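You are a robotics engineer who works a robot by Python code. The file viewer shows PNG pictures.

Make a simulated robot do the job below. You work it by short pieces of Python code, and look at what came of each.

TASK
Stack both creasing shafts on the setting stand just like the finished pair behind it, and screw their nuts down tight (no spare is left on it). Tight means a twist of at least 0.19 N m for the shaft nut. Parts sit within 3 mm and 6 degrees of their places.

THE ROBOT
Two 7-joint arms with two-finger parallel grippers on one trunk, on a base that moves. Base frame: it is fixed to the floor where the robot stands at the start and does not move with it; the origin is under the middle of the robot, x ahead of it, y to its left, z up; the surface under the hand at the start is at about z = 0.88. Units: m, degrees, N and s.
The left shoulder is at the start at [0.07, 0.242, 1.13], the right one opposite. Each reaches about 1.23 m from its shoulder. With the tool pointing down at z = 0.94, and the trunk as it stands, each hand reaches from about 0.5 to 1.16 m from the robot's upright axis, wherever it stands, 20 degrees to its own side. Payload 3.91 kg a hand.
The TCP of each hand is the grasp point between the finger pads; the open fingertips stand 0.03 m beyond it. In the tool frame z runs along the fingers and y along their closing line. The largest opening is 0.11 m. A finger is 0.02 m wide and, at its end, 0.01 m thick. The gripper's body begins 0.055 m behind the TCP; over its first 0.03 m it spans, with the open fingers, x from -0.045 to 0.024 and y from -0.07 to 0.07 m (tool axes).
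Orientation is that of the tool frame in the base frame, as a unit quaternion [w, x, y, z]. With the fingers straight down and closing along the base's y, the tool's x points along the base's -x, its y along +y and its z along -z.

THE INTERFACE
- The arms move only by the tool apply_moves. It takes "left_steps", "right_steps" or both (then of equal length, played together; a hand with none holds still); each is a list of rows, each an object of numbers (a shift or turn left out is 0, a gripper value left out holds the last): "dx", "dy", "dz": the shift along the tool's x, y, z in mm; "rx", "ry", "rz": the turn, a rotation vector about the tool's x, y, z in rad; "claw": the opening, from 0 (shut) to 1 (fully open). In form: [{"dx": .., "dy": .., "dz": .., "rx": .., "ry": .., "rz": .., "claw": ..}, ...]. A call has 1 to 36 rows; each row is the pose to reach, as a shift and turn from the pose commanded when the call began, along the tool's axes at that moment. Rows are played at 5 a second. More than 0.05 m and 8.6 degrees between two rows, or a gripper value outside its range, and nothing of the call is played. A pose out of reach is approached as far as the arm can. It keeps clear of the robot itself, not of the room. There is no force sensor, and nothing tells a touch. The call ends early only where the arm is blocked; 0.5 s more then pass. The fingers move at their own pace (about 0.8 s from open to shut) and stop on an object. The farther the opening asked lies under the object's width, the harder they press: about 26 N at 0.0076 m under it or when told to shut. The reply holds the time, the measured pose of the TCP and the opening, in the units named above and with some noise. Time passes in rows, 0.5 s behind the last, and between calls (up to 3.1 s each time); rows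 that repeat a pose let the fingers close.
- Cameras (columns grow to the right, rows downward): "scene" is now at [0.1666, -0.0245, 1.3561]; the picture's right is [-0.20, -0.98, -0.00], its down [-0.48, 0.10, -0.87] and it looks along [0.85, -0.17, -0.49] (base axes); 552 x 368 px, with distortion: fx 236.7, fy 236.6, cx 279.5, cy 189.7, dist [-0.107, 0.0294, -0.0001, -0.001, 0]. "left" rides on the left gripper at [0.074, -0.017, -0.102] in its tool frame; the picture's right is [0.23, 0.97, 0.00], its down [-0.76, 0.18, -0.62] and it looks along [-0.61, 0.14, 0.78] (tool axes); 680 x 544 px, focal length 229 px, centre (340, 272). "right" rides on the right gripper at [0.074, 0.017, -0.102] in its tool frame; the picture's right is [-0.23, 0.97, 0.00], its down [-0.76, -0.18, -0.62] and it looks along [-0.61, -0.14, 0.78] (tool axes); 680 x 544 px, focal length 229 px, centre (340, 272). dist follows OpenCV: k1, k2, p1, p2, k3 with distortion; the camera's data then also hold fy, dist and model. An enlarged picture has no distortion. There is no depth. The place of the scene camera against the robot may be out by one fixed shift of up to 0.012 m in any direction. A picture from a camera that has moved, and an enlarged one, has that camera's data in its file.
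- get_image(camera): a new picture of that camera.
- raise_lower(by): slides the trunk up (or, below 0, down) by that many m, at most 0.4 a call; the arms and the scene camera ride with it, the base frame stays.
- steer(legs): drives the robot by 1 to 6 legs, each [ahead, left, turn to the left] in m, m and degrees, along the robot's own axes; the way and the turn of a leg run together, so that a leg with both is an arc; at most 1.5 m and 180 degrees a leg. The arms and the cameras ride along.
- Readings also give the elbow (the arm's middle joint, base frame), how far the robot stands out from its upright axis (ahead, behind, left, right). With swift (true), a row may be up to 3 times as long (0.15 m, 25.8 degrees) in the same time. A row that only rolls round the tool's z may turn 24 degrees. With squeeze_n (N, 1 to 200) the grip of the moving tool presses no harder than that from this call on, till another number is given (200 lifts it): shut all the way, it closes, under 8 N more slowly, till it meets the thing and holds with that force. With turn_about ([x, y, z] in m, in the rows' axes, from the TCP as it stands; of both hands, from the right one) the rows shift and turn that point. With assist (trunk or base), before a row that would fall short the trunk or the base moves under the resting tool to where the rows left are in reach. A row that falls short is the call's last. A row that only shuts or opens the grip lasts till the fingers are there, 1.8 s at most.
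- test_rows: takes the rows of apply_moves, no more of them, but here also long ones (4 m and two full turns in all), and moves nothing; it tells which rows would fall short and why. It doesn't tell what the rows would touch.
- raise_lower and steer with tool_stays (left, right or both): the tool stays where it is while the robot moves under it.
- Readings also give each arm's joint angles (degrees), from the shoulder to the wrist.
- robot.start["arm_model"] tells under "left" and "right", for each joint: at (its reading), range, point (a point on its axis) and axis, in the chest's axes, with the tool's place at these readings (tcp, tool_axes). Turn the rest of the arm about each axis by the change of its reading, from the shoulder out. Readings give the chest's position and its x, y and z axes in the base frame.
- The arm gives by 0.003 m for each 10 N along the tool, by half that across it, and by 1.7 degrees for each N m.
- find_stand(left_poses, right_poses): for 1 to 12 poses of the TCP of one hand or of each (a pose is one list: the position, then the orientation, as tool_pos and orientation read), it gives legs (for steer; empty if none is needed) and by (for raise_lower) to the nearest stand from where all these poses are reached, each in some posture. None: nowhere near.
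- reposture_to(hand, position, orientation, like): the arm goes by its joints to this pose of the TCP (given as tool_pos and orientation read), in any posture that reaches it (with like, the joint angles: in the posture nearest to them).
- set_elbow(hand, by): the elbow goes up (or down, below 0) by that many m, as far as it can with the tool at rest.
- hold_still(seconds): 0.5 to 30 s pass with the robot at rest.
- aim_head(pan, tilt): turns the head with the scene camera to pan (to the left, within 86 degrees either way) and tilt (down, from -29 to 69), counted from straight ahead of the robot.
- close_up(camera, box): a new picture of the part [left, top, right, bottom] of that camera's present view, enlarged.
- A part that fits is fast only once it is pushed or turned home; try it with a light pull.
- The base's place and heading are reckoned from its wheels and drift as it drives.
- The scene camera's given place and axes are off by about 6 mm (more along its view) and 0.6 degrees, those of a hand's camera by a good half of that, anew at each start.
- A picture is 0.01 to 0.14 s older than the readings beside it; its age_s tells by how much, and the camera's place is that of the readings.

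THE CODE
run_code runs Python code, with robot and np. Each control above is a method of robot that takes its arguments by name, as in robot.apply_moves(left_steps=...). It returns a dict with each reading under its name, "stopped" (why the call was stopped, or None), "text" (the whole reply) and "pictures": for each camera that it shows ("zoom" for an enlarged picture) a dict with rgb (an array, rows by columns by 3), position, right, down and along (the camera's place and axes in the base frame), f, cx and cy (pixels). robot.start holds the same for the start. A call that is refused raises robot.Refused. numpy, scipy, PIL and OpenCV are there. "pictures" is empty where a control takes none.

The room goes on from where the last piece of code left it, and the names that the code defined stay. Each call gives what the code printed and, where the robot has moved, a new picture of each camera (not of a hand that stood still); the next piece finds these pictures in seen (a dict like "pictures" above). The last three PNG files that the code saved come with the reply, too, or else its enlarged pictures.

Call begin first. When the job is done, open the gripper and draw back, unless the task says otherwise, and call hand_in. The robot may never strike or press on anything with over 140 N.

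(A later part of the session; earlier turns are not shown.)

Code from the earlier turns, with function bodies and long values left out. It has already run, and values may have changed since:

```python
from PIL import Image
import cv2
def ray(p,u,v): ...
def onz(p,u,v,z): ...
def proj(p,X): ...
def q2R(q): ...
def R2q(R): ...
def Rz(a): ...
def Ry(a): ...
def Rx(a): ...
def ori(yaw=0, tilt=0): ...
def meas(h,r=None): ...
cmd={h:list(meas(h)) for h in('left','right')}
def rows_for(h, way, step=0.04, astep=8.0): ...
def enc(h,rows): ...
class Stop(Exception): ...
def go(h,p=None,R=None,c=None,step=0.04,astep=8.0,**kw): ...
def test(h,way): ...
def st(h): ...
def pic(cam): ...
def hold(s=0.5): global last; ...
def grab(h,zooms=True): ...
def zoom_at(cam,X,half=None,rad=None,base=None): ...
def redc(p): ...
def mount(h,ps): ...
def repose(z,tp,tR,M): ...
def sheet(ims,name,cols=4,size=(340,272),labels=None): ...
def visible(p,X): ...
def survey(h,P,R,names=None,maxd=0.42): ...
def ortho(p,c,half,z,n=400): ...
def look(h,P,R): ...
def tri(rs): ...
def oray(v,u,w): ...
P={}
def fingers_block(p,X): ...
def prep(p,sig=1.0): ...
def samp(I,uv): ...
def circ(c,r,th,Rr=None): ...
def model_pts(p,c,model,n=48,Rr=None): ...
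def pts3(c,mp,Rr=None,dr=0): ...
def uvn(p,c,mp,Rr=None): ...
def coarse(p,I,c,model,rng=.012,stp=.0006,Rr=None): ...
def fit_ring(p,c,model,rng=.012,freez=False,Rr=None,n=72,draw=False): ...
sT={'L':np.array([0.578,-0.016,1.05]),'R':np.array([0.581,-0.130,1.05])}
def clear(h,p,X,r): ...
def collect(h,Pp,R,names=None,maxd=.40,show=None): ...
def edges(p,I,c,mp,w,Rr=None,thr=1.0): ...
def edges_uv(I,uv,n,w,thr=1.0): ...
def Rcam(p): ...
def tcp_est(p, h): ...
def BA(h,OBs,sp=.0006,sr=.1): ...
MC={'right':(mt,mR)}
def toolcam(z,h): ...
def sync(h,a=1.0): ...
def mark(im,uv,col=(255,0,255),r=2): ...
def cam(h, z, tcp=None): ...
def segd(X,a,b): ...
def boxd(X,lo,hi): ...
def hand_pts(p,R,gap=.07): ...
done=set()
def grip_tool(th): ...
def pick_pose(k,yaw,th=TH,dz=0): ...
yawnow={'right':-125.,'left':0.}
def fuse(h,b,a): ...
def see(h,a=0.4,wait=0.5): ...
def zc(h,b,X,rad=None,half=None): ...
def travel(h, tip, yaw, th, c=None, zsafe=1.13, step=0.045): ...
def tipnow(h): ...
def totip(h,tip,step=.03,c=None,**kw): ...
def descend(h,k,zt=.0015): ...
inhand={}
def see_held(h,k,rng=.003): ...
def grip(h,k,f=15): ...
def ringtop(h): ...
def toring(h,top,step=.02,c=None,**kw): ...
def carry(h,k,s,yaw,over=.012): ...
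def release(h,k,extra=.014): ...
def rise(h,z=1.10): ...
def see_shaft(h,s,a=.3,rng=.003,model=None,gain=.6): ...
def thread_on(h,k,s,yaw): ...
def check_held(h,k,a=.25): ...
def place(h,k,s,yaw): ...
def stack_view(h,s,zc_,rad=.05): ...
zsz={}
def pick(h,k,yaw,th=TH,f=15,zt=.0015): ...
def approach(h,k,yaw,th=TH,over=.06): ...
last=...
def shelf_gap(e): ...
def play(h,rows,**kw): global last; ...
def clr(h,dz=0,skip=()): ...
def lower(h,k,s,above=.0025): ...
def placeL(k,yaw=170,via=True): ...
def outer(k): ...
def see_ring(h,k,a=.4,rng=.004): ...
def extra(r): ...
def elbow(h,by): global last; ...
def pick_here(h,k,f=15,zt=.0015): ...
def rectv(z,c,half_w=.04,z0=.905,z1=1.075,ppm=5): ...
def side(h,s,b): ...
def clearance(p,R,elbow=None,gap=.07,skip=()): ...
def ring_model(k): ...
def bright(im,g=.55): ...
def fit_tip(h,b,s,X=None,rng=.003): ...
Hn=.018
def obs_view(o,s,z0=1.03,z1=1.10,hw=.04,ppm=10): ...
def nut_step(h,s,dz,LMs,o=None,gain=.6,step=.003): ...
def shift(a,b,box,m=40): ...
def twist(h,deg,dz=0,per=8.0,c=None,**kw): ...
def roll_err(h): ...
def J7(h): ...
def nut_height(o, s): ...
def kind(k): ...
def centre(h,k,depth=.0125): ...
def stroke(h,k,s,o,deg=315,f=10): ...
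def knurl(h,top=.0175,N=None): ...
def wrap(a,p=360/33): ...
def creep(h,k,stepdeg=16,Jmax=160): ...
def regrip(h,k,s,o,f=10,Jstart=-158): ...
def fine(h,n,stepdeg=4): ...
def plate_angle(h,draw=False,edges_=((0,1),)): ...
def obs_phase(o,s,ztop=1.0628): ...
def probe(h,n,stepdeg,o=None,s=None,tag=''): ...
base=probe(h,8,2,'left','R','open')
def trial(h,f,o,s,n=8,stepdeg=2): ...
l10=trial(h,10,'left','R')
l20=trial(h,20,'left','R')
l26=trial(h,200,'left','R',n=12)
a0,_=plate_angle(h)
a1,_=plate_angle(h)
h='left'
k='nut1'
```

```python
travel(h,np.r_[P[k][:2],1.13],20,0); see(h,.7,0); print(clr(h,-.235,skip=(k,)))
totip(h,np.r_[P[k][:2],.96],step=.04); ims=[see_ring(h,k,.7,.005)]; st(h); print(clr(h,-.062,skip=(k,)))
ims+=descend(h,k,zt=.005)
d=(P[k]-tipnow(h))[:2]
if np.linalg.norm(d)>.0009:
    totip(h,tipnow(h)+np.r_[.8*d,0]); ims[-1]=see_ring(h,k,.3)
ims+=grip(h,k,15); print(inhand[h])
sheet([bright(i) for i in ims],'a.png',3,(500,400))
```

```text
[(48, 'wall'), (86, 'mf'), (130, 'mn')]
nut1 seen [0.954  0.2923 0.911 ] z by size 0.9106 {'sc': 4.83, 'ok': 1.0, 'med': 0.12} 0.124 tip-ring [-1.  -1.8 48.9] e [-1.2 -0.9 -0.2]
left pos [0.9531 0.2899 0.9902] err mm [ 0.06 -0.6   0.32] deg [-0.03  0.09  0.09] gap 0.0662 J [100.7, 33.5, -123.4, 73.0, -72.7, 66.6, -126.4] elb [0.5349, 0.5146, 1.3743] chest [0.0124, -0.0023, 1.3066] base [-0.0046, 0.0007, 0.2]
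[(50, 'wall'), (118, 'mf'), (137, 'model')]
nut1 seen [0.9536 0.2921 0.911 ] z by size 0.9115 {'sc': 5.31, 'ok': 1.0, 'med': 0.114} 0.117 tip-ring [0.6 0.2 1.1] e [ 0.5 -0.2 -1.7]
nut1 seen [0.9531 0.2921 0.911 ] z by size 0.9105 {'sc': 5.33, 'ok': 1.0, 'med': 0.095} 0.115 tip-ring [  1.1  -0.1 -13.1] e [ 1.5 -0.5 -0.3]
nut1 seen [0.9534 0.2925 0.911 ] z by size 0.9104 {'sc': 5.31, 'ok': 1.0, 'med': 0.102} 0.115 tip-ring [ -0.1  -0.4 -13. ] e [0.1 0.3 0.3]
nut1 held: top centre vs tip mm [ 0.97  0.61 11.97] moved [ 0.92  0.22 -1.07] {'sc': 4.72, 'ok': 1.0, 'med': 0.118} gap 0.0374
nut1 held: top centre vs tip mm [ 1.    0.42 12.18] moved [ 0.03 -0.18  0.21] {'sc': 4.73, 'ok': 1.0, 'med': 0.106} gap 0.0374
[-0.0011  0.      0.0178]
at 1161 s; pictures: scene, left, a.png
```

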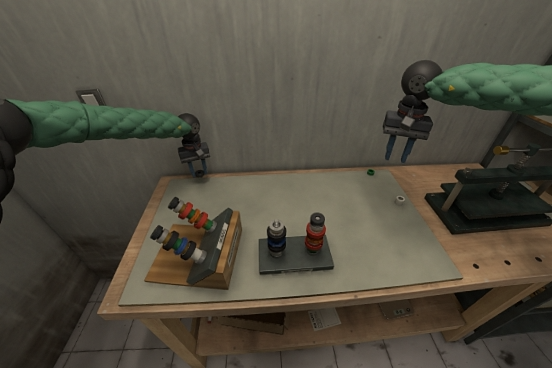

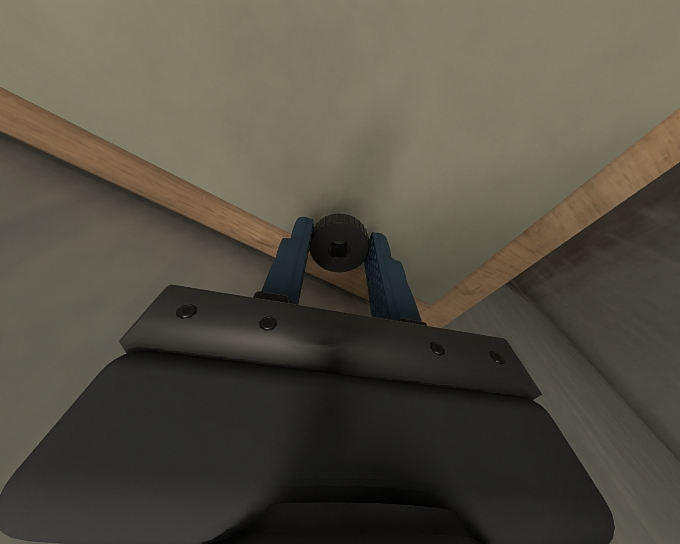

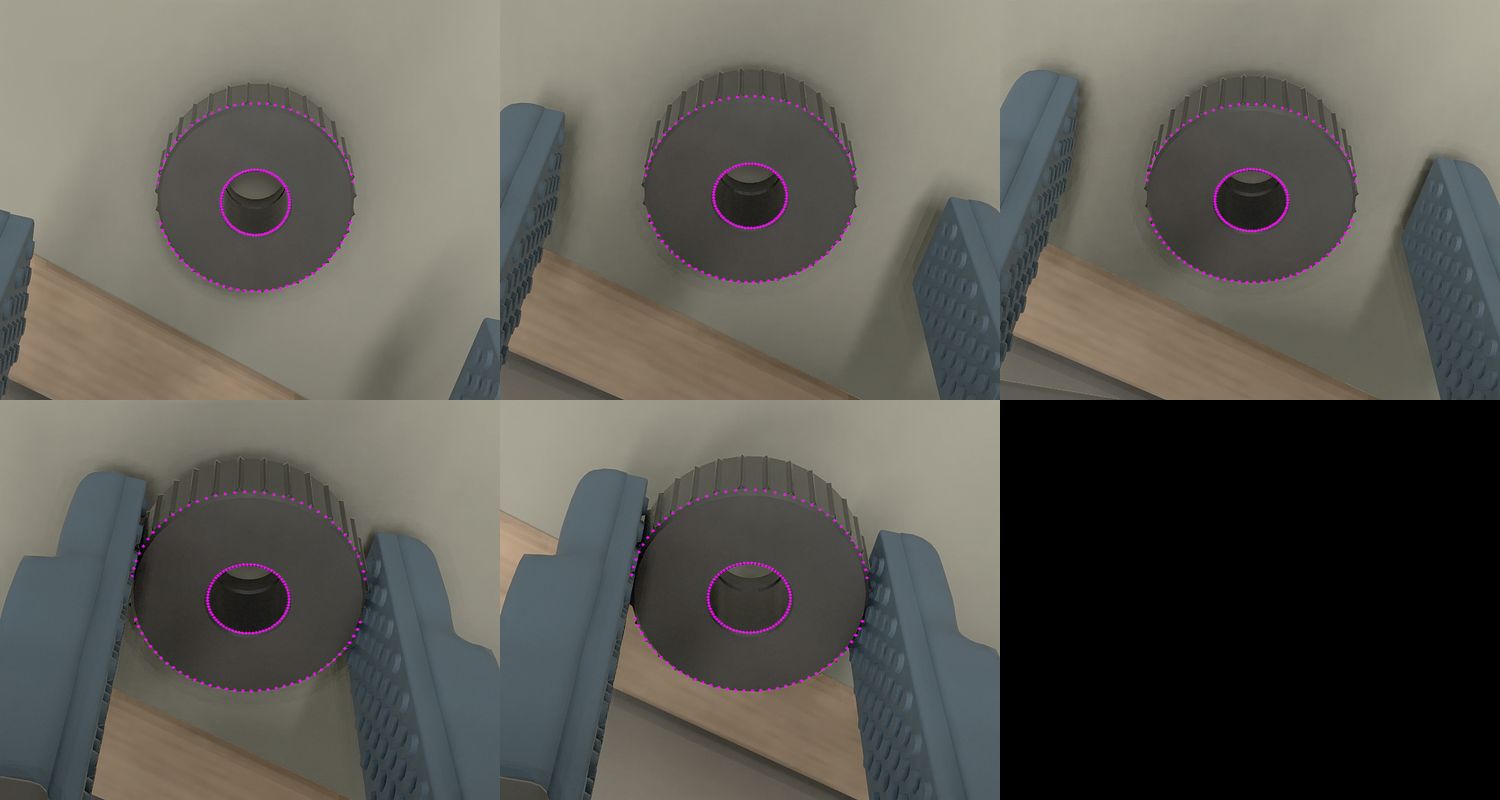

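```python
done.add('nut1')
travel(h,[0.84,0.05,1.14],45,0,zsafe=1.14)
travel(h,np.r_[sT['L'][:2],1.13],45,0); see(h,.9); st(h); im=see_held(h,k); print(inhand[h])
o='right'; see(o,.9)
travel(o,[0.77,-0.17,1.14],-35,68); see(o,.9); st(o); print(clr(o,-.12))
```

```text
left pos [ 0.5719 -0.0111  1.1594] err mm [ 0.22 -0.42  0.12] deg [-0.01 -0.05  0.01] gap 0.0374 J [125.5, 24.0, -121.4, 124.4, -69.8, 60.8, -48.8] elb [0.4959, 0.4334, 1.5825] chest [0.0099, -0.0049, 1.3062] base [-0.0046, 0.0007, 0.2]
nut1 held: top centre vs tip mm [ 0.51  0.84 12.35] moved [-0.2   0.03  0.18] {'sc': 4.75, 'ok': 0.99, 'med': 0.119} gap 0.0374
[-0.001   0.0002  0.0176]
right pos [ 0.791  -0.1854  1.1598] err mm [-0.33 -0.24  0.11] deg [-0.01 -0.   -0.01] gap 0.0333 J [96.6, 38.6, -108.6, 77.8, -18.1, 100.7, -109.3] elb [0.5126, -0.5552, 1.3472] chest [0.0152, -0.0026, 1.3084] base [-0.0046, 0.0007, 0.2]
[(69, 'wall'), (111, 'press'), (156, 'handle')]
at 1171 s; pictures: scene, right, left, 2715_zoom.png
```

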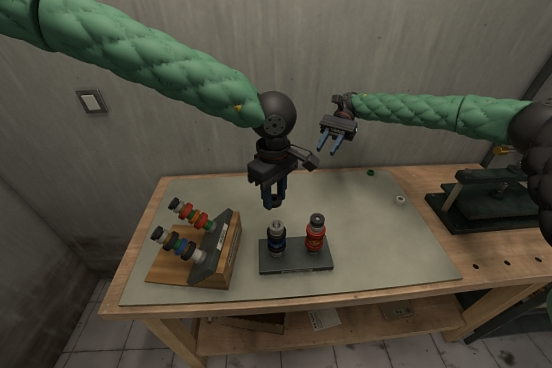

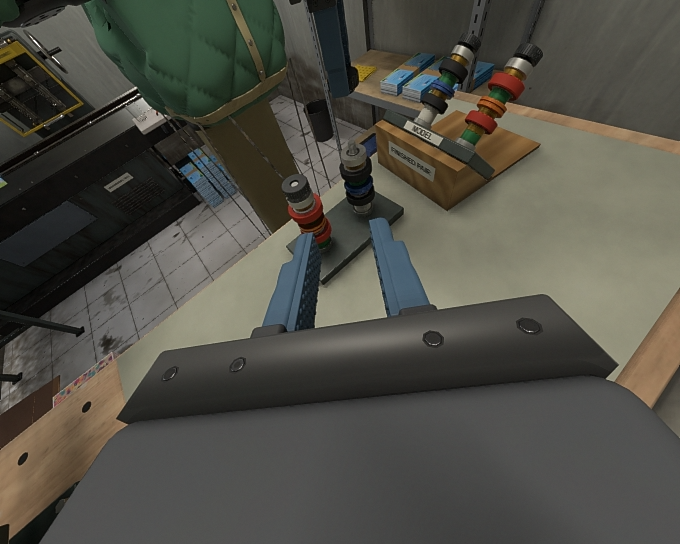

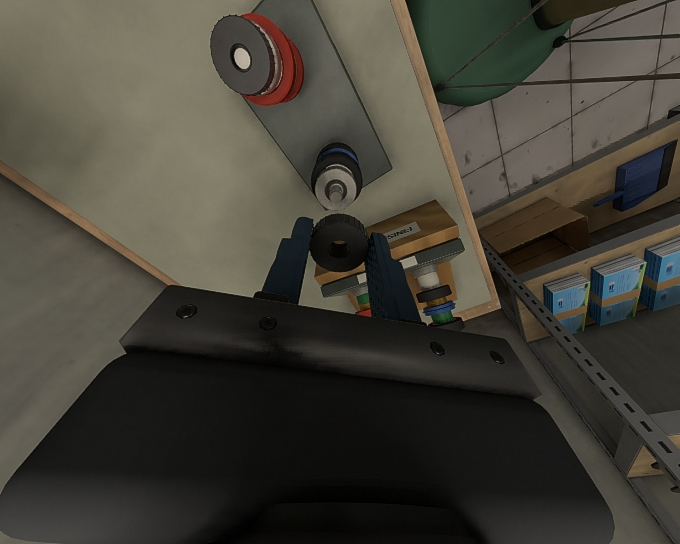

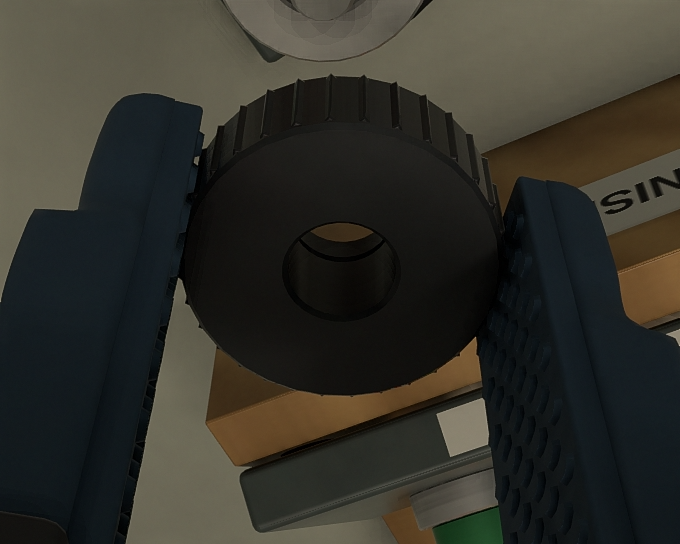

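```python
totip(o,[0.745,-0.135,1.02]); see(o,.8); st(o); print(clr(o))
h='left'
b=see(h,.3); cL,iL,im1=fit_tip(h,b,'L'); cR,iR,im2=fit_tip(h,b,'R'); print(cL,iL,cR,iR,np.linalg.norm(cR-cL))
cmd[h][0]-=cL-sT['L']; LM=cR-(cL-sT['L']); print(LM,sT['R'])
ims=[im1,im2]
for dz in(.025,.006):
    toring(h,sT['L']+[0,0,Hn+dz],step=.012); b=see(h,.2); c,info,im=fit_tip(h,b,None,LM); d=c-LM; print('LM d',(d*1000).round(2),info,'nut-tip',((ringtop(h)-d-sT['L'])*1000).round(2)); cmd[h][0]-=.7*d; ims.append(im)
sheet(ims,'a.png',4,(400,320)); Image.fromarray(bright(obs_view(o,'L'),.6)).save('b.png')
```

```text
right pos [ 0.7699 -0.1498  1.0385] err mm [ 1.06 -0.34 -0.33] deg [0.04 0.   0.04] gap 0.0333 J [89.5, 36.1, -110.7, 78.4, -21.8, 93.7, -114.5] elb [0.5218, -0.5338, 1.292] chest [0.0142, -0.0027, 1.309] base [-0.0046, 0.0007, 0.2]
[(92, 'wall'), (126, 'R'), (143, 'plate')]
[ 0.5743 -0.0142  1.0615] {'sc': 3.88, 'ok': 1.0, 'med': 0.066} [ 0.5769 -0.1235  1.0615] {'sc': 6.32, 'ok': 1.0, 'med': 0.058} 0.10930652545441354
[ 0.5765 -0.1234  1.0615] [ 0.5774 -0.124   1.0615]
LM d [0.03 0.97 0.  ] {'sc': 6.32, 'ok': 1.0, 'med': 0.071} nut-tip [-0.06 -1.13 43.02]
LM d [0.35 1.53 0.  ] {'sc': 6.14, 'ok': 1.0, 'med': 0.159} nut-tip [-0.31 -1.79 24.17]
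at 1177 s; pictures: scene, right, left, a.png, b.png
```

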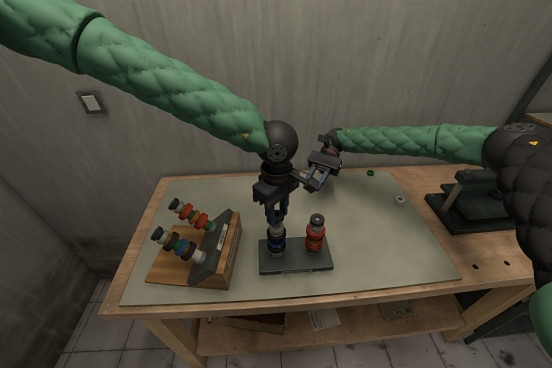

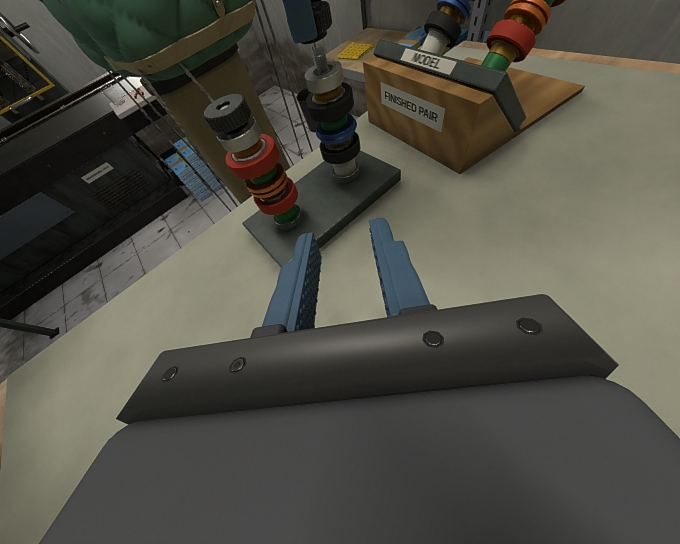

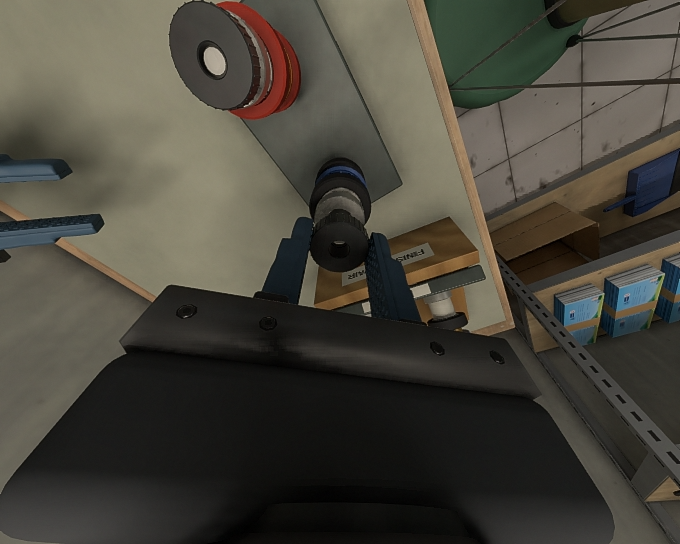

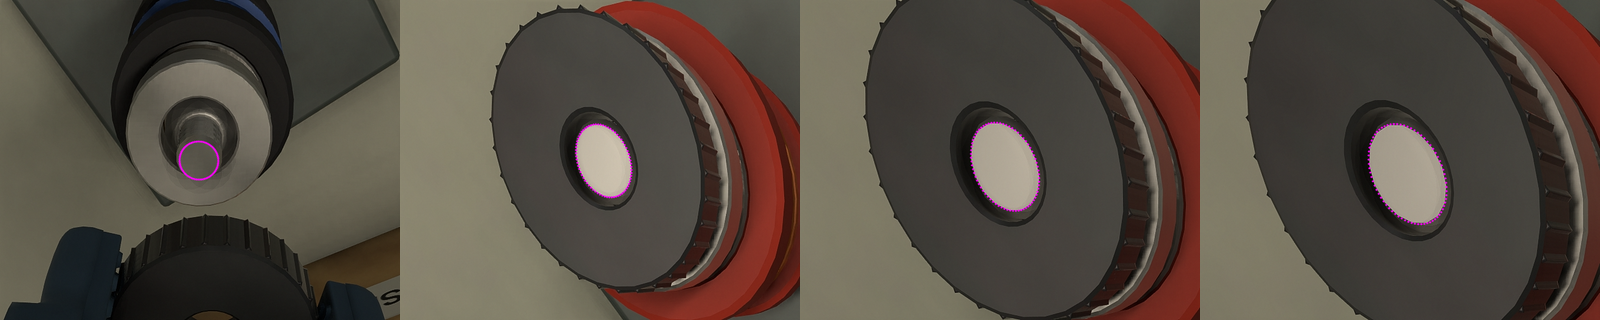

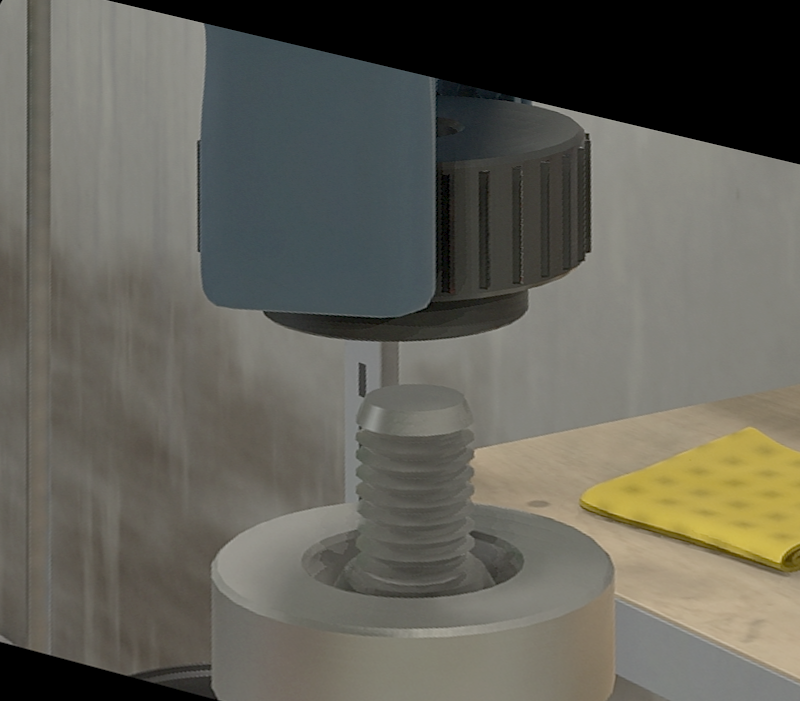

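```python
ims=[nut_step(h,'L',dz,LM,o) for dz in(.003,0.0,-.0015)]
Image.fromarray(np.concatenate(ims,1)).save('a.png')
```

```text
dz 0.003 LM d [-0.63  0.74  0.  ] {'sc': 6.32, 'ok': 1.0, 'med': 0.134} nut-tip [ 0.76 -0.73  3.2 ] e [0.9 0.1 1.3]
dz 0.0 LM d [-0.41  0.52  0.  ] {'sc': 6.32, 'ok': 1.0, 'med': 0.152} nut-tip [ 0.48 -0.48  0.1 ] e [0.4 0.4 0.7]
dz -0.0015 LM d [-0.63  0.27  0.  ] {'sc': 6.31, 'ok': 1.0, 'med': 0.141} nut-tip [ 0.76 -0.32 -1.3 ] e [ 0.8 -0.3  1.3]
at 1181 s; pictures: scene, left, a.png
```

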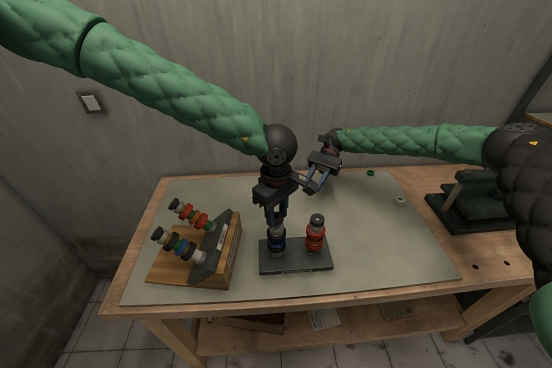

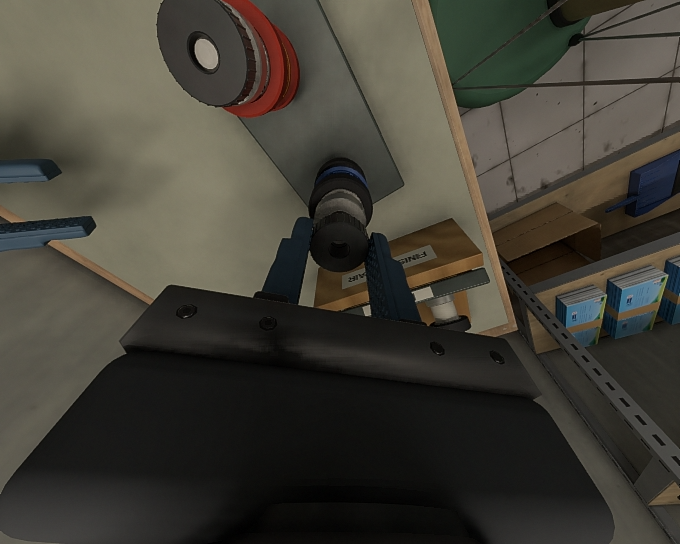

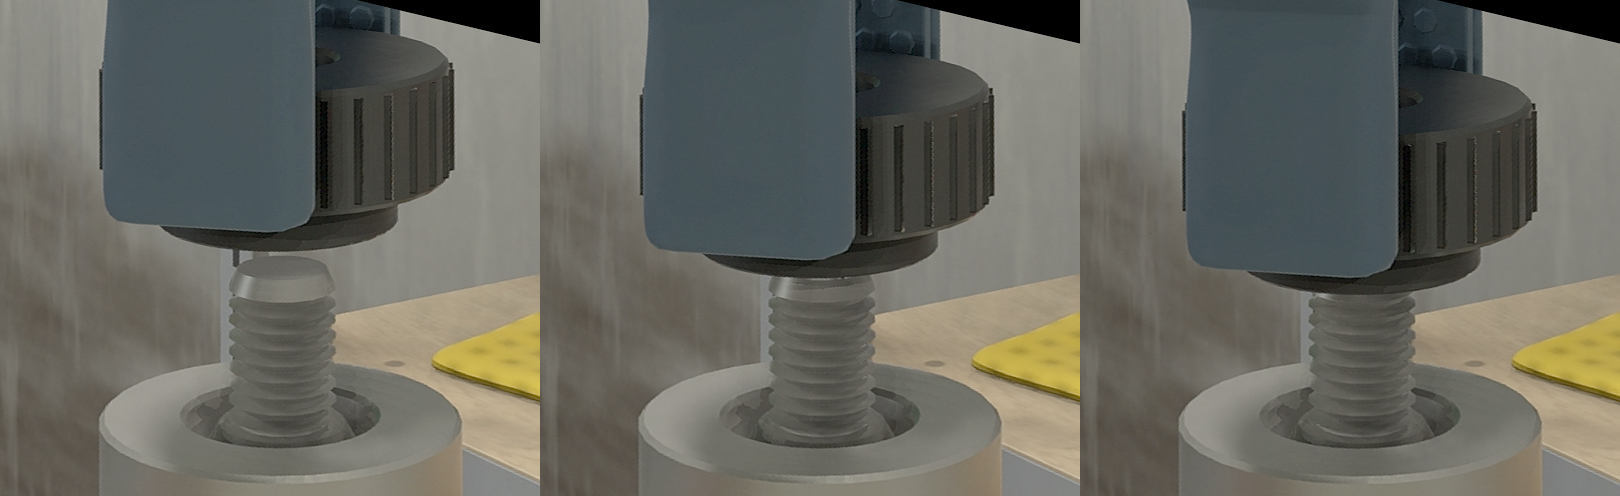

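```python
ref=ims[-1]; out=[]
T=cv2.cvtColor(ref[90:250,335:460],cv2.COLOR_RGB2GRAY)
for dz in(-.003,-.0045,-.006,-.0075,-.009,-.0105,-.012,-.0135):
    im=nut_step(h,'L',dz,LM,o,gain=.3); out.append(im)
    G=cv2.cvtColor(im,cv2.COLOR_RGB2GRAY); r=cv2.matchTemplate(G[80:420,320:475],T,cv2.TM_CCOEFF_NORMED); _,v,_,l=cv2.minMaxLoc(r)
    dn=(l[1]-10)/9; print('   nut right %.2f down %.2f'%((l[0]-15)/9,dn),round(v,2))
    if dn<-dz*1000-1.5-1.3: break
Image.fromarray(np.concatenate(out[-3:],1)).save('a.png')
```

```text
dz -0.003 LM d [-0.12  0.14  0.  ] {'sc': 6.32, 'ok': 1.0, 'med': 0.138} nut-tip [ 0.16 -0.19 -2.99] e [ 0.3 -0.3  0.1]
   nut right -0.22 down 1.56 0.98
dz -0.0045 LM d [-0.   -0.44  0.  ] {'sc': 6.32, 'ok': 1.0, 'med': 0.156} nut-tip [-0.05  0.52 -4.46] e [-0.4  0.6  0.3]
   nut right 0.22 down 3.00 0.98
dz -0.006 LM d [ 0.35 -0.18  0.  ] {'sc': 6.3, 'ok': 1.0, 'med': 0.118} nut-tip [-0.43  0.27 -5.89] e [-0.5  0.6  0.7]
   nut right -0.33 down 4.67 0.97
dz -0.0075 LM d [-0.07 -0.16  0.  ] {'sc': 6.3, 'ok': 1.0, 'med': 0.104} nut-tip [ 0.05  0.17 -7.41] e [-0.  -0.   0.6]
   nut right -0.33 down 6.22 0.95
dz -0.009 LM d [-0.26  0.11  0.  ] {'sc': 6.32, 'ok': 1.0, 'med': 0.086} nut-tip [ 0.3  -0.16 -8.97] e [ 0.3 -0.4  0.2]
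   nut right -0.33 down 8.00 0.93
dz -0.0105 LM d [-0.38  0.03  0.  ] {'sc': 6.32, 'ok': 1.0, 'med': 0.106} nut-tip [  0.36  -0.08 -10.42] e [-0.1 -0.4  0.6]
   nut right 0.00 down 9.56 0.9
dz -0.012 LM d [-0.86  0.47  0.  ] {'sc': 6.29, 'ok': 1.0, 'med': 0.191} nut-tip [  0.84  -0.52 -11.69] e [-0.  -0.4  2.1]
   nut right 0.22 down 9.56 0.91
dz -0.0135 LM d [-1.33  0.92  0.  ] {'sc': 5.92, 'ok': 1.0, 'med': 0.254} nut-tip [  1.32  -0.97 -12.97] e [-0.1 -0.4  3.5]
   nut right 0.11 down 9.44 0.9
at 1188 s; pictures: scene, left, a.png
```

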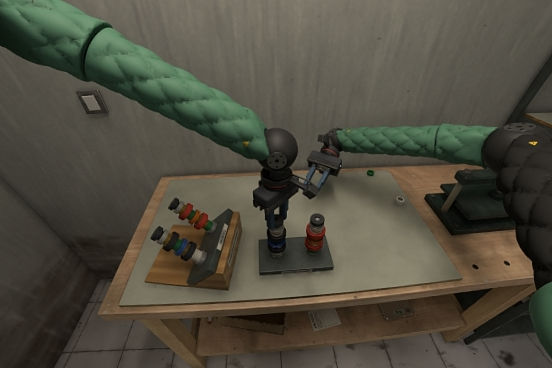

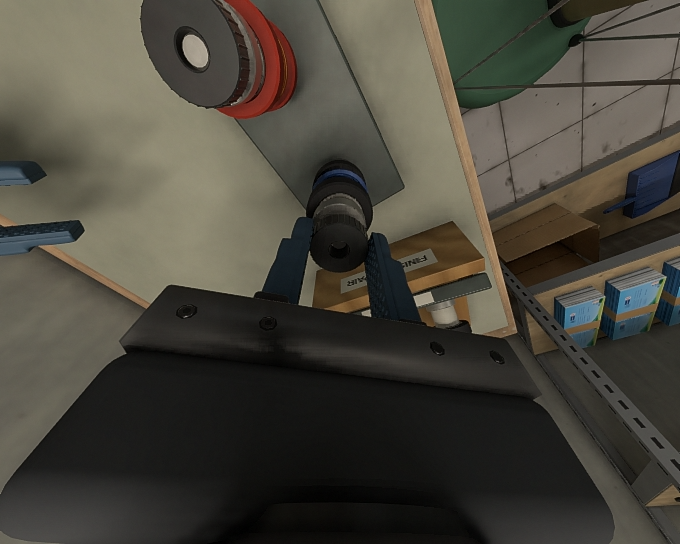

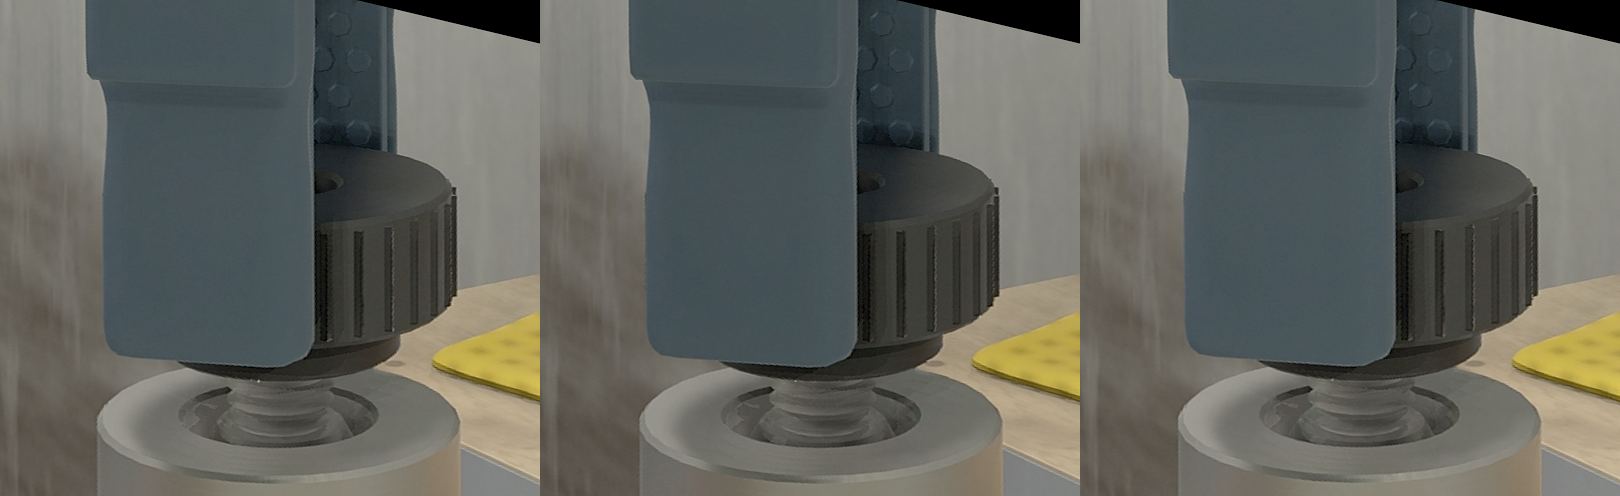

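```python
def J7(h): return last[h+'_joint angles'][6]*(1 if h=='right' else -1)
st(h); go(h,cmd[h][0]+[0,0,.001]); out=[]
twist(h,min(105,160-J7(h)),.0005); hold(.5); st(h); out.append(bright(obs_view(o,'L',1.035,1.09,.03,9),.6)); nut_height(o,'L')
go(h,cmd[h][0]+[0,0,.0035],step=.002); hold(.5); st(h); out.append(bright(obs_view(o,'L',1.035,1.09,.03,9),.6)); nut_height(o,'L')
Image.fromarray(np.concatenate(out,1)).save('a.png')
```

```text
left pos [ 0.5742 -0.0151  1.0869] err mm [0.44 0.22 2.72] deg [0.15 0.17 0.25] gap 0.037 J [120.4, 20.8, -125.2, 124.1, -77.0, 56.3, -44.2] elb [0.5242, 0.4044, 1.5546] chest [0.0139, -0.0013, 1.3103] base [-0.0046, 0.0007, 0.2]
left pos [ 0.575  -0.0125  1.0867] err mm [1.24 2.82 2.02] deg [ 0.34 -0.09  0.12] gap 0.0366 J [113.9, 24.5, -118.5, 124.2, -81.7, 63.8, -147.3] elb [0.5386, 0.4359, 1.5] chest [0.0131, -0.0008, 1.3124] base [-0.0046, 0.0007, 0.2]
collar (4.65, 1.0439, 0.5) nut (4.35, 1.0694, 0.75) height 25.5 mm
left pos [ 0.575  -0.0125  1.0867] err mm [ 1.24  2.82 -1.48] deg [ 0.28 -0.19  0.12] gap 0.0366 J [114.0, 24.5, -118.5, 124.4, -81.8, 63.8, -147.2] elb [0.5386, 0.4359, 1.5] chest [0.0159, -0.0007, 1.3112] base [-0.0046, 0.0007, 0.2]
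collar (4.64, 1.0439, 0.5) nut (4.37, 1.0694, 0.75) height 25.5 mm
at 1193 s; pictures: scene, left, a.png
```

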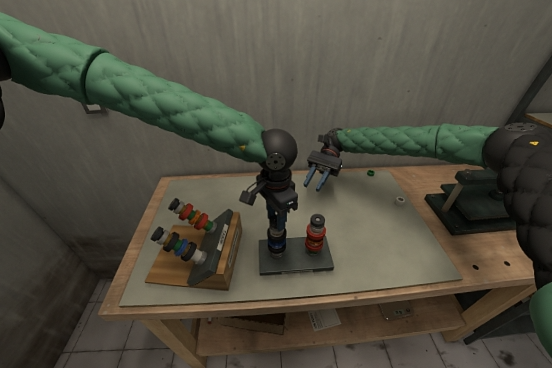

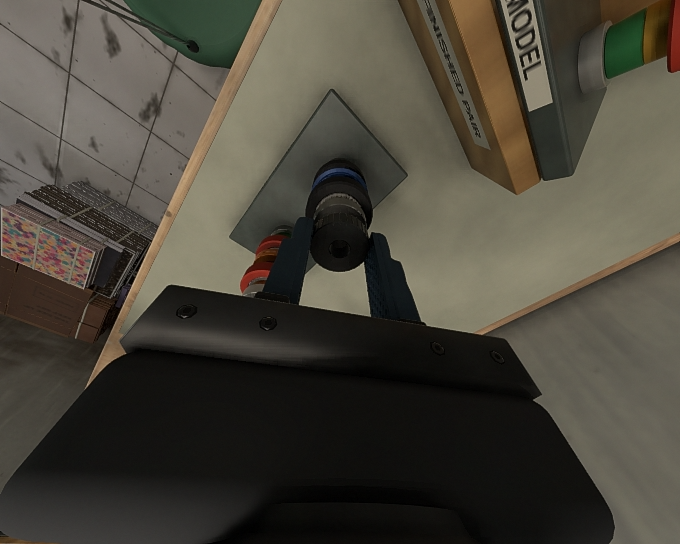

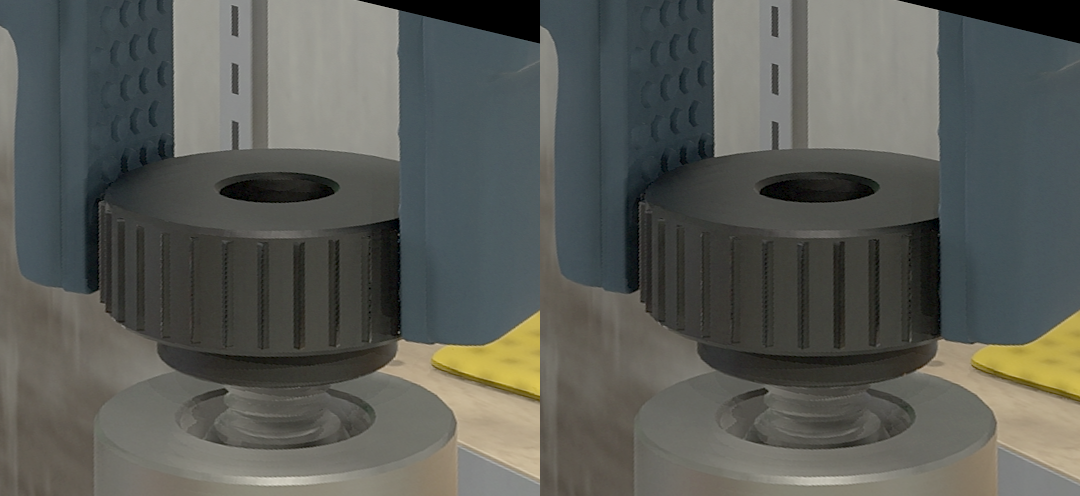

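```python
import inspect
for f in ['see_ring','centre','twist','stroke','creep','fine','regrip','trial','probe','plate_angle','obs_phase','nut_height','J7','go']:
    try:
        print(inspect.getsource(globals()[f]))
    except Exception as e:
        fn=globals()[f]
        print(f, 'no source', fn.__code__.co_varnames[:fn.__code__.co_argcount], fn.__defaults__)
st('left'); st('right')
print(J7('left'), yawnow('left'), tipnow('left'))
```

```text
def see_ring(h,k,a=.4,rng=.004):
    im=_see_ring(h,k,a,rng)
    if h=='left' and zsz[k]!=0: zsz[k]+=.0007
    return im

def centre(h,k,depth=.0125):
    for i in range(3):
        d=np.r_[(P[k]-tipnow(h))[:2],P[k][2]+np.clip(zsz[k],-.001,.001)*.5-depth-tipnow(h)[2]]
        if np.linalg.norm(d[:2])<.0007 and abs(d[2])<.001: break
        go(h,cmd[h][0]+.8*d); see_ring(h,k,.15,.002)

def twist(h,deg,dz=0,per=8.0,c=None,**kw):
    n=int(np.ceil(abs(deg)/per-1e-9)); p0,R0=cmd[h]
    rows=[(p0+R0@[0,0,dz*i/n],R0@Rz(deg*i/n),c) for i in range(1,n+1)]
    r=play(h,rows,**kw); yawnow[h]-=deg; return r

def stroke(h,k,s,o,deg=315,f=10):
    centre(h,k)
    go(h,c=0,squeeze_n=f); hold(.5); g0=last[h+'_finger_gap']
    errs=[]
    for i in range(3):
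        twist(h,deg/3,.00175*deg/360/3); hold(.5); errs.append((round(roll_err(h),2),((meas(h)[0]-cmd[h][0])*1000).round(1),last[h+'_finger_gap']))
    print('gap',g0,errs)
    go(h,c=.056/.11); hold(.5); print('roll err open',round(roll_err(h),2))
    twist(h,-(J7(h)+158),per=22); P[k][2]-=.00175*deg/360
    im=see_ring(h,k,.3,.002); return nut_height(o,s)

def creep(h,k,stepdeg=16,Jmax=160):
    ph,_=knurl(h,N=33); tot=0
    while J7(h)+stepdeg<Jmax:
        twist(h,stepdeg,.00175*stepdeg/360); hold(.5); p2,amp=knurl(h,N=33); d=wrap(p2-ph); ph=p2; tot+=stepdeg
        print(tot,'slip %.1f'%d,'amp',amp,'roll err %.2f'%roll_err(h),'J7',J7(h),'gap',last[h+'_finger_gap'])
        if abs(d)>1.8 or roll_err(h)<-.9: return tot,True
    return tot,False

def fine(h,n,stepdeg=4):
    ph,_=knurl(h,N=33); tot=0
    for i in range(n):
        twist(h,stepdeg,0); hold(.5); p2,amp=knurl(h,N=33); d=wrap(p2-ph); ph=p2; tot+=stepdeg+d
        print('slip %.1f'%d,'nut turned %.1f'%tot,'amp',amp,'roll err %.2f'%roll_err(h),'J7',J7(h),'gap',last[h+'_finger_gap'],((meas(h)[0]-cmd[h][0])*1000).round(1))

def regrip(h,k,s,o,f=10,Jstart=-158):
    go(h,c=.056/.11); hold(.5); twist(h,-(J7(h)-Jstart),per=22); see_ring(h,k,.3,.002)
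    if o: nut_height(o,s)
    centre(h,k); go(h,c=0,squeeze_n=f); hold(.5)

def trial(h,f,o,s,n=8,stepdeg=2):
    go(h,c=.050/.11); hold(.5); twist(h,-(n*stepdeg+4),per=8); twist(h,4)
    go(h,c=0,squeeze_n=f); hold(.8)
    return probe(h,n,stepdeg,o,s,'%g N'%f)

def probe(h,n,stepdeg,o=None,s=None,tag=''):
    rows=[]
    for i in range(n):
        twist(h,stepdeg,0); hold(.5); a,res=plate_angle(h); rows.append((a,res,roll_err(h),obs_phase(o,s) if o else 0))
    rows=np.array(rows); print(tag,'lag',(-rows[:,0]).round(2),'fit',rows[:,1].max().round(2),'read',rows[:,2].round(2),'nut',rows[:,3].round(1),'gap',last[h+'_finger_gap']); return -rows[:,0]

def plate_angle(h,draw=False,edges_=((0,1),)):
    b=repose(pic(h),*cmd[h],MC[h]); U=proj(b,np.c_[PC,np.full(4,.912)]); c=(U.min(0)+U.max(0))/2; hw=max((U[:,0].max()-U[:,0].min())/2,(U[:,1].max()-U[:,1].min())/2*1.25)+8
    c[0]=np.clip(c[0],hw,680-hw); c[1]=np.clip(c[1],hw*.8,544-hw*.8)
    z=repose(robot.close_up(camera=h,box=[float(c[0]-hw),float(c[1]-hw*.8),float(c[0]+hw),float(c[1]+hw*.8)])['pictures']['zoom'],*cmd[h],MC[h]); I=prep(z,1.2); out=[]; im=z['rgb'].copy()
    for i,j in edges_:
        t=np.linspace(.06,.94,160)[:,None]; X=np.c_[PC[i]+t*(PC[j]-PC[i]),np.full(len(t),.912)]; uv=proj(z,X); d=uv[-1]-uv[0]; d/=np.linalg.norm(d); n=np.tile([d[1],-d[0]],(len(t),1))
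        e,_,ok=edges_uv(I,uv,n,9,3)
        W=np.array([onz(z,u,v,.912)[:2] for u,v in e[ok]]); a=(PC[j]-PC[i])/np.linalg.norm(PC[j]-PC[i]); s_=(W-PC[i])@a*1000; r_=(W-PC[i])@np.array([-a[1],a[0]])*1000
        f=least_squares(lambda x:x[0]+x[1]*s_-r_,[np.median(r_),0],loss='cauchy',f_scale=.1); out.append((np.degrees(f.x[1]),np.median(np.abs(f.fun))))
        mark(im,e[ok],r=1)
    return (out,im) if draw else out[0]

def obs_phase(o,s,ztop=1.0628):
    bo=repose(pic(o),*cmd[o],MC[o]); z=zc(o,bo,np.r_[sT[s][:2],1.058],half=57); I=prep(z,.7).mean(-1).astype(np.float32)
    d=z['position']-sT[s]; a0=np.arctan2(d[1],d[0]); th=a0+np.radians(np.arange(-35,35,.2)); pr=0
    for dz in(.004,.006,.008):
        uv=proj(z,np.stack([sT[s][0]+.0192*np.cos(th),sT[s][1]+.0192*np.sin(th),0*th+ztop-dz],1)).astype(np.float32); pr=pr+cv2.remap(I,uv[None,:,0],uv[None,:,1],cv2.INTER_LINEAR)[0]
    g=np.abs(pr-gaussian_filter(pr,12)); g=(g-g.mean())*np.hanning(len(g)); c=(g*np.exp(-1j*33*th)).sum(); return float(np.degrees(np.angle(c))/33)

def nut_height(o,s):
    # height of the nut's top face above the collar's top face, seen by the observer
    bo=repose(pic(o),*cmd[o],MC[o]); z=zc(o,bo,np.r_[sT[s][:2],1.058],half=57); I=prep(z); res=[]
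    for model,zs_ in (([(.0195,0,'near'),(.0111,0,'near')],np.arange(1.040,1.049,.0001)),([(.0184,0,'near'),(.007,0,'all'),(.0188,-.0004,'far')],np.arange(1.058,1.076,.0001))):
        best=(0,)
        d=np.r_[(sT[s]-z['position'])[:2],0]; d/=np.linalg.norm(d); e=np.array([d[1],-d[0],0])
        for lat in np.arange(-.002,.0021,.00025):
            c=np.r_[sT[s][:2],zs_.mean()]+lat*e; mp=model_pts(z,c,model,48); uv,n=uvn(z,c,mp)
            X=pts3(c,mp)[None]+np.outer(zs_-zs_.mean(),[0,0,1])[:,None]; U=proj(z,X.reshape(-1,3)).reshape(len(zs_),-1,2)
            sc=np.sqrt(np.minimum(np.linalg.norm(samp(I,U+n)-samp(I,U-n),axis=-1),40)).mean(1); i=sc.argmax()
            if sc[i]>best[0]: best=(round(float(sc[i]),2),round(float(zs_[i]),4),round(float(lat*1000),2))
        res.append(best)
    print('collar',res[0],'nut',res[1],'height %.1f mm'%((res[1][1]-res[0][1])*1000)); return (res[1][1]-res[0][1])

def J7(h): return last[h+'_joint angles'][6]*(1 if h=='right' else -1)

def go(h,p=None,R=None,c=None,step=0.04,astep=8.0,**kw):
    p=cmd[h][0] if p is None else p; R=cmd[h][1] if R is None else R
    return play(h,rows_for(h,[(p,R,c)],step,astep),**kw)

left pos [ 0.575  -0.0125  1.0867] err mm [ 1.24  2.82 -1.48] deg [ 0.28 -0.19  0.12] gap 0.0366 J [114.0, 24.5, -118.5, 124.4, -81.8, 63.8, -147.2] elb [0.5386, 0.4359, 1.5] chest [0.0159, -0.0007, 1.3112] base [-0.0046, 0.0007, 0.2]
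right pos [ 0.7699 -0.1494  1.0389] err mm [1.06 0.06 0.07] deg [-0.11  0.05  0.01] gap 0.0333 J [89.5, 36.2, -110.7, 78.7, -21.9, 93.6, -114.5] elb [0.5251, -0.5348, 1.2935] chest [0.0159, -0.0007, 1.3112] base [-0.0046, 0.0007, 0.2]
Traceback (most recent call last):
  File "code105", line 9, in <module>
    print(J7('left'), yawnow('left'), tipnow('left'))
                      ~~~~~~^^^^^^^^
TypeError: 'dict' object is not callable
at 1193 s; pictures: none, as the robot has not moved
```

```python
go('left',c=.056/.11); hold(.5); st('left')
twist('left',-(J7('left')+158),per=22); st('left')
P['nutL']=np.r_[sT['L'][:2],1.070]; done.add('nutL')
im=see_ring('left','nutL',.3,.003)
print(P['nutL'],tipnow('left'),zsz['nutL'])
nut_height('right','L')
from PIL import Image
Image.fromarray(im).save('a.png')
```

```text
left pos [ 0.5731 -0.0162  1.0872] err mm [-0.66 -0.88 -0.98] deg [-0.08 -0.12  0.12] gap 0.0555 J [113.8, 24.7, -118.3, 124.3, -81.7, 63.5, -147.3] elb [0.5384, 0.4401, 1.4983] chest [0.014, -0.0019, 1.3111] base [-0.0046, 0.0007, 0.2]
left pos [ 0.5742 -0.0155  1.0879] err mm [ 0.44 -0.18 -0.28] deg [-0.24  0.11  0.33] gap 0.0555 J [140.1, 0.8, -146.9, 124.1, -47.3, 29.0, 135.1] elb [0.4417, 0.2282, 1.7049] chest [0.012, -0.0024, 1.3098] base [-0.0046, 0.0007, 0.2]
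nutL seen [ 0.5755 -0.0123  1.07  ] z by size 1.0688 {'sc': 4.69, 'ok': 1.0, 'med': 0.16} 0.14 tip-ring [ -1.8  -3.4 -11.9] e [-0.1 -1.1 -0.2]
[ 0.5755 -0.0123  1.07  ] [ 0.5737 -0.0156  1.0581] 0
collar (4.61, 1.0439, 1.5) nut (1.55, 1.0694, 2.0) height 25.5 mm
at 1199 s; pictures: scene, left, a.png
```

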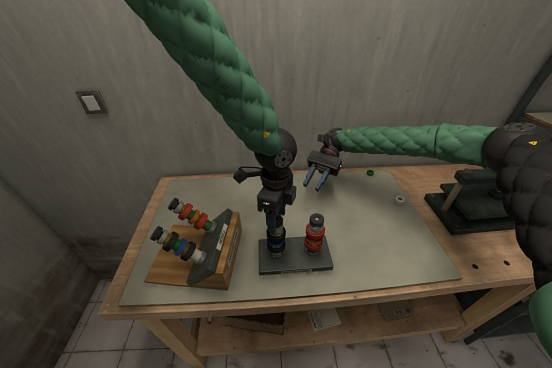

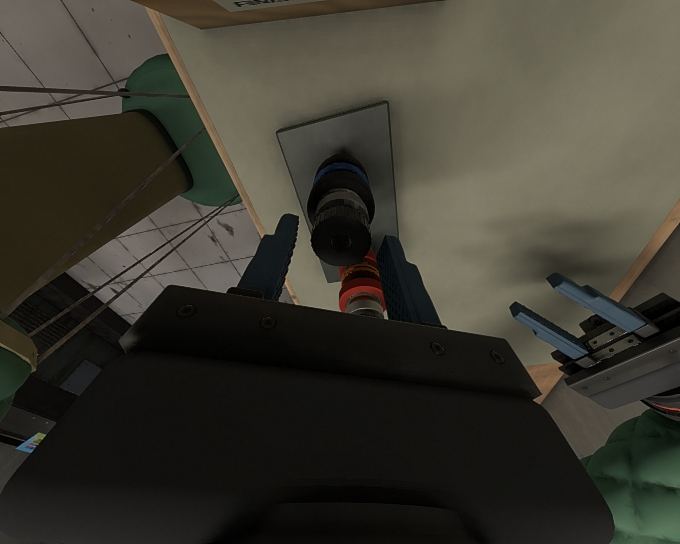

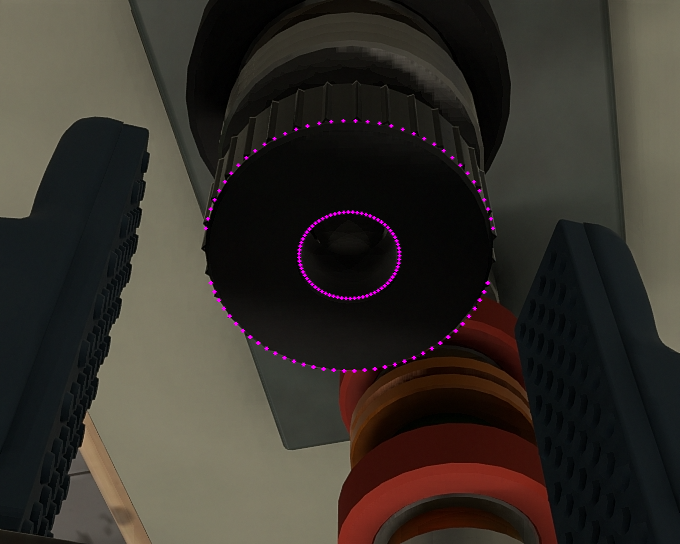

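```python
h='left';o='right';k='nutL'
twist(h,-(J7(h)+158),per=22); st(h)
see_ring(h,k,.3,.003)
centre(h,k); st(h)
print(J7(h),yawnow[h])
bo=repose(pic(o),*cmd[o],MC[o]); z=zc(o,bo,np.r_[sT['L'][:2],1.058],half=57)
Image.fromarray(bright(z['rgb'])).save('a.png')
```

```text
left pos [ 0.5727 -0.0152  1.0863] err mm [-1.02  0.43 -1.83] deg [ 0.11 -0.15  0.29] gap 0.0555 J [140.1, 0.7, -146.8, 124.4, -48.3, 28.9, 159.2] elb [0.4413, 0.2251, 1.7064] chest [0.012, -0.0023, 1.3098] base [-0.0046, 0.0007, 0.2]
nutL seen [ 0.5753 -0.0136  1.07  ] z by size 1.0691 {'sc': 4.88, 'ok': 1.0, 'med': 0.137} 0.079 tip-ring [ -2.   -1.7 -12.3] e [-1.6  1.1 -1.3]
nutL seen [ 0.5751 -0.0136  1.07  ] z by size 1.0690 {'sc': 4.89, 'ok': 1.0, 'med': 0.142} 0.09 tip-ring [ -0.2  -0.  -12.7] e [ 0.4  1.6 -1.2]
left pos [ 0.5751 -0.0128  1.0863] err mm [ 0.17  0.88 -0.99] deg [ 0.08 -0.09  0.1 ] gap 0.0555 J [140.0, 0.9, -147.0, 124.2, -48.3, 29.0, 158.7] elb [0.4432, 0.2272, 1.7059] chest [0.0121, -0.0023, 1.3099] base [-0.0046, 0.0007, 0.2]
-158.7 268.4
at 1201 s; pictures: scene, left, a.png
```

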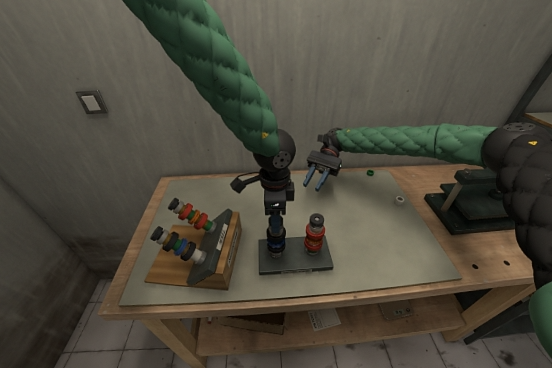

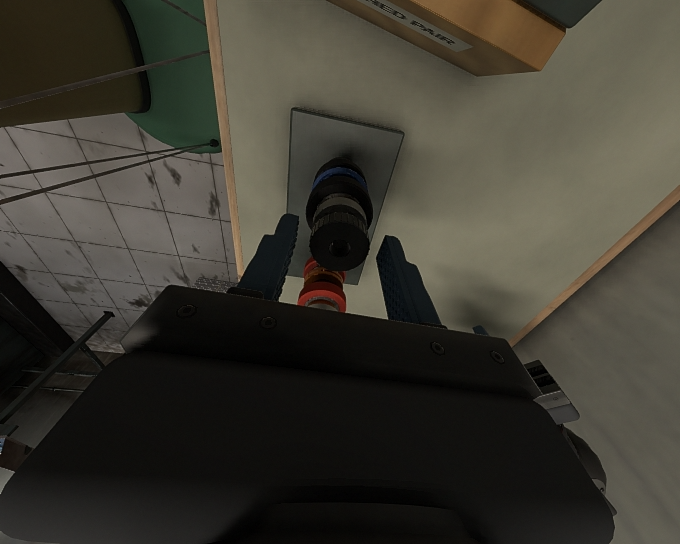

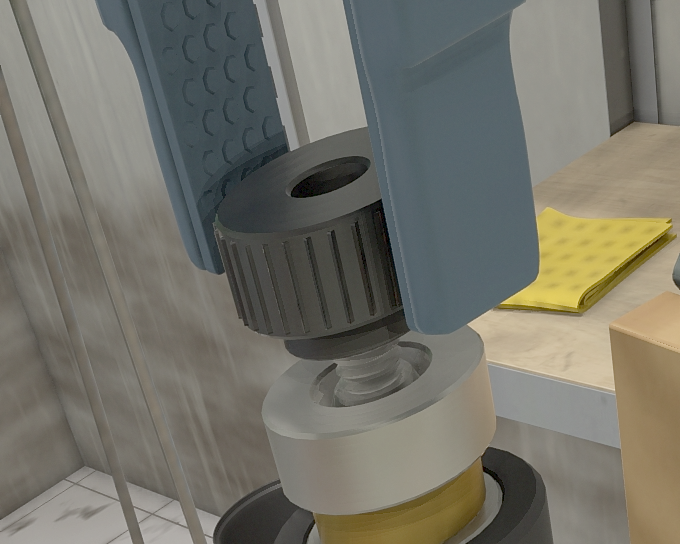

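```python
stroke(h,k,'L',o); st(h); print(J7(h),yawnow[h])
bo=repose(pic(o),*cmd[o],MC[o]); z=zc(o,bo,np.r_[sT['L'][:2],1.058],half=57)
Image.fromarray(bright(z['rgb'])).save('a.png')
```

```text
gap 0.0369 [(np.float64(0.13), array([ 0.5, -1.4,  0.7]), 0.0365), (np.float64(0.14), array([-1.3,  0.2,  1.4]), 0.0365), (np.float64(0.22), array([-1. , -0.2,  1.6]), 0.0365)]
roll err open 0.22
nutL seen [ 0.5752 -0.0126  1.0685] z by size 1.0672 {'sc': 4.85, 'ok': 1.0, 'med': 0.167} 0.122 tip-ring [ -0.4  -1.1 -12.6] e [-0.4 -0.1  0.4]
collar (4.67, 1.0441, 0.75) nut (1.8, 1.0679, 1.0) height 23.8 mm
left pos [ 0.5743 -0.0134  1.087 ] err mm [-0.5   0.3   1.13] deg [0.06 0.06 0.02] gap 0.0556 J [127.8, 15.2, -133.3, 124.1, -70.8, 46.9, 152.9] elb [0.5032, 0.3577, 1.6147] chest [0.0142, -0.003, 1.3103] base [-0.0046, 0.0007, 0.2]
-152.9 245.7
at 1220 s; pictures: scene, left, a.png
```

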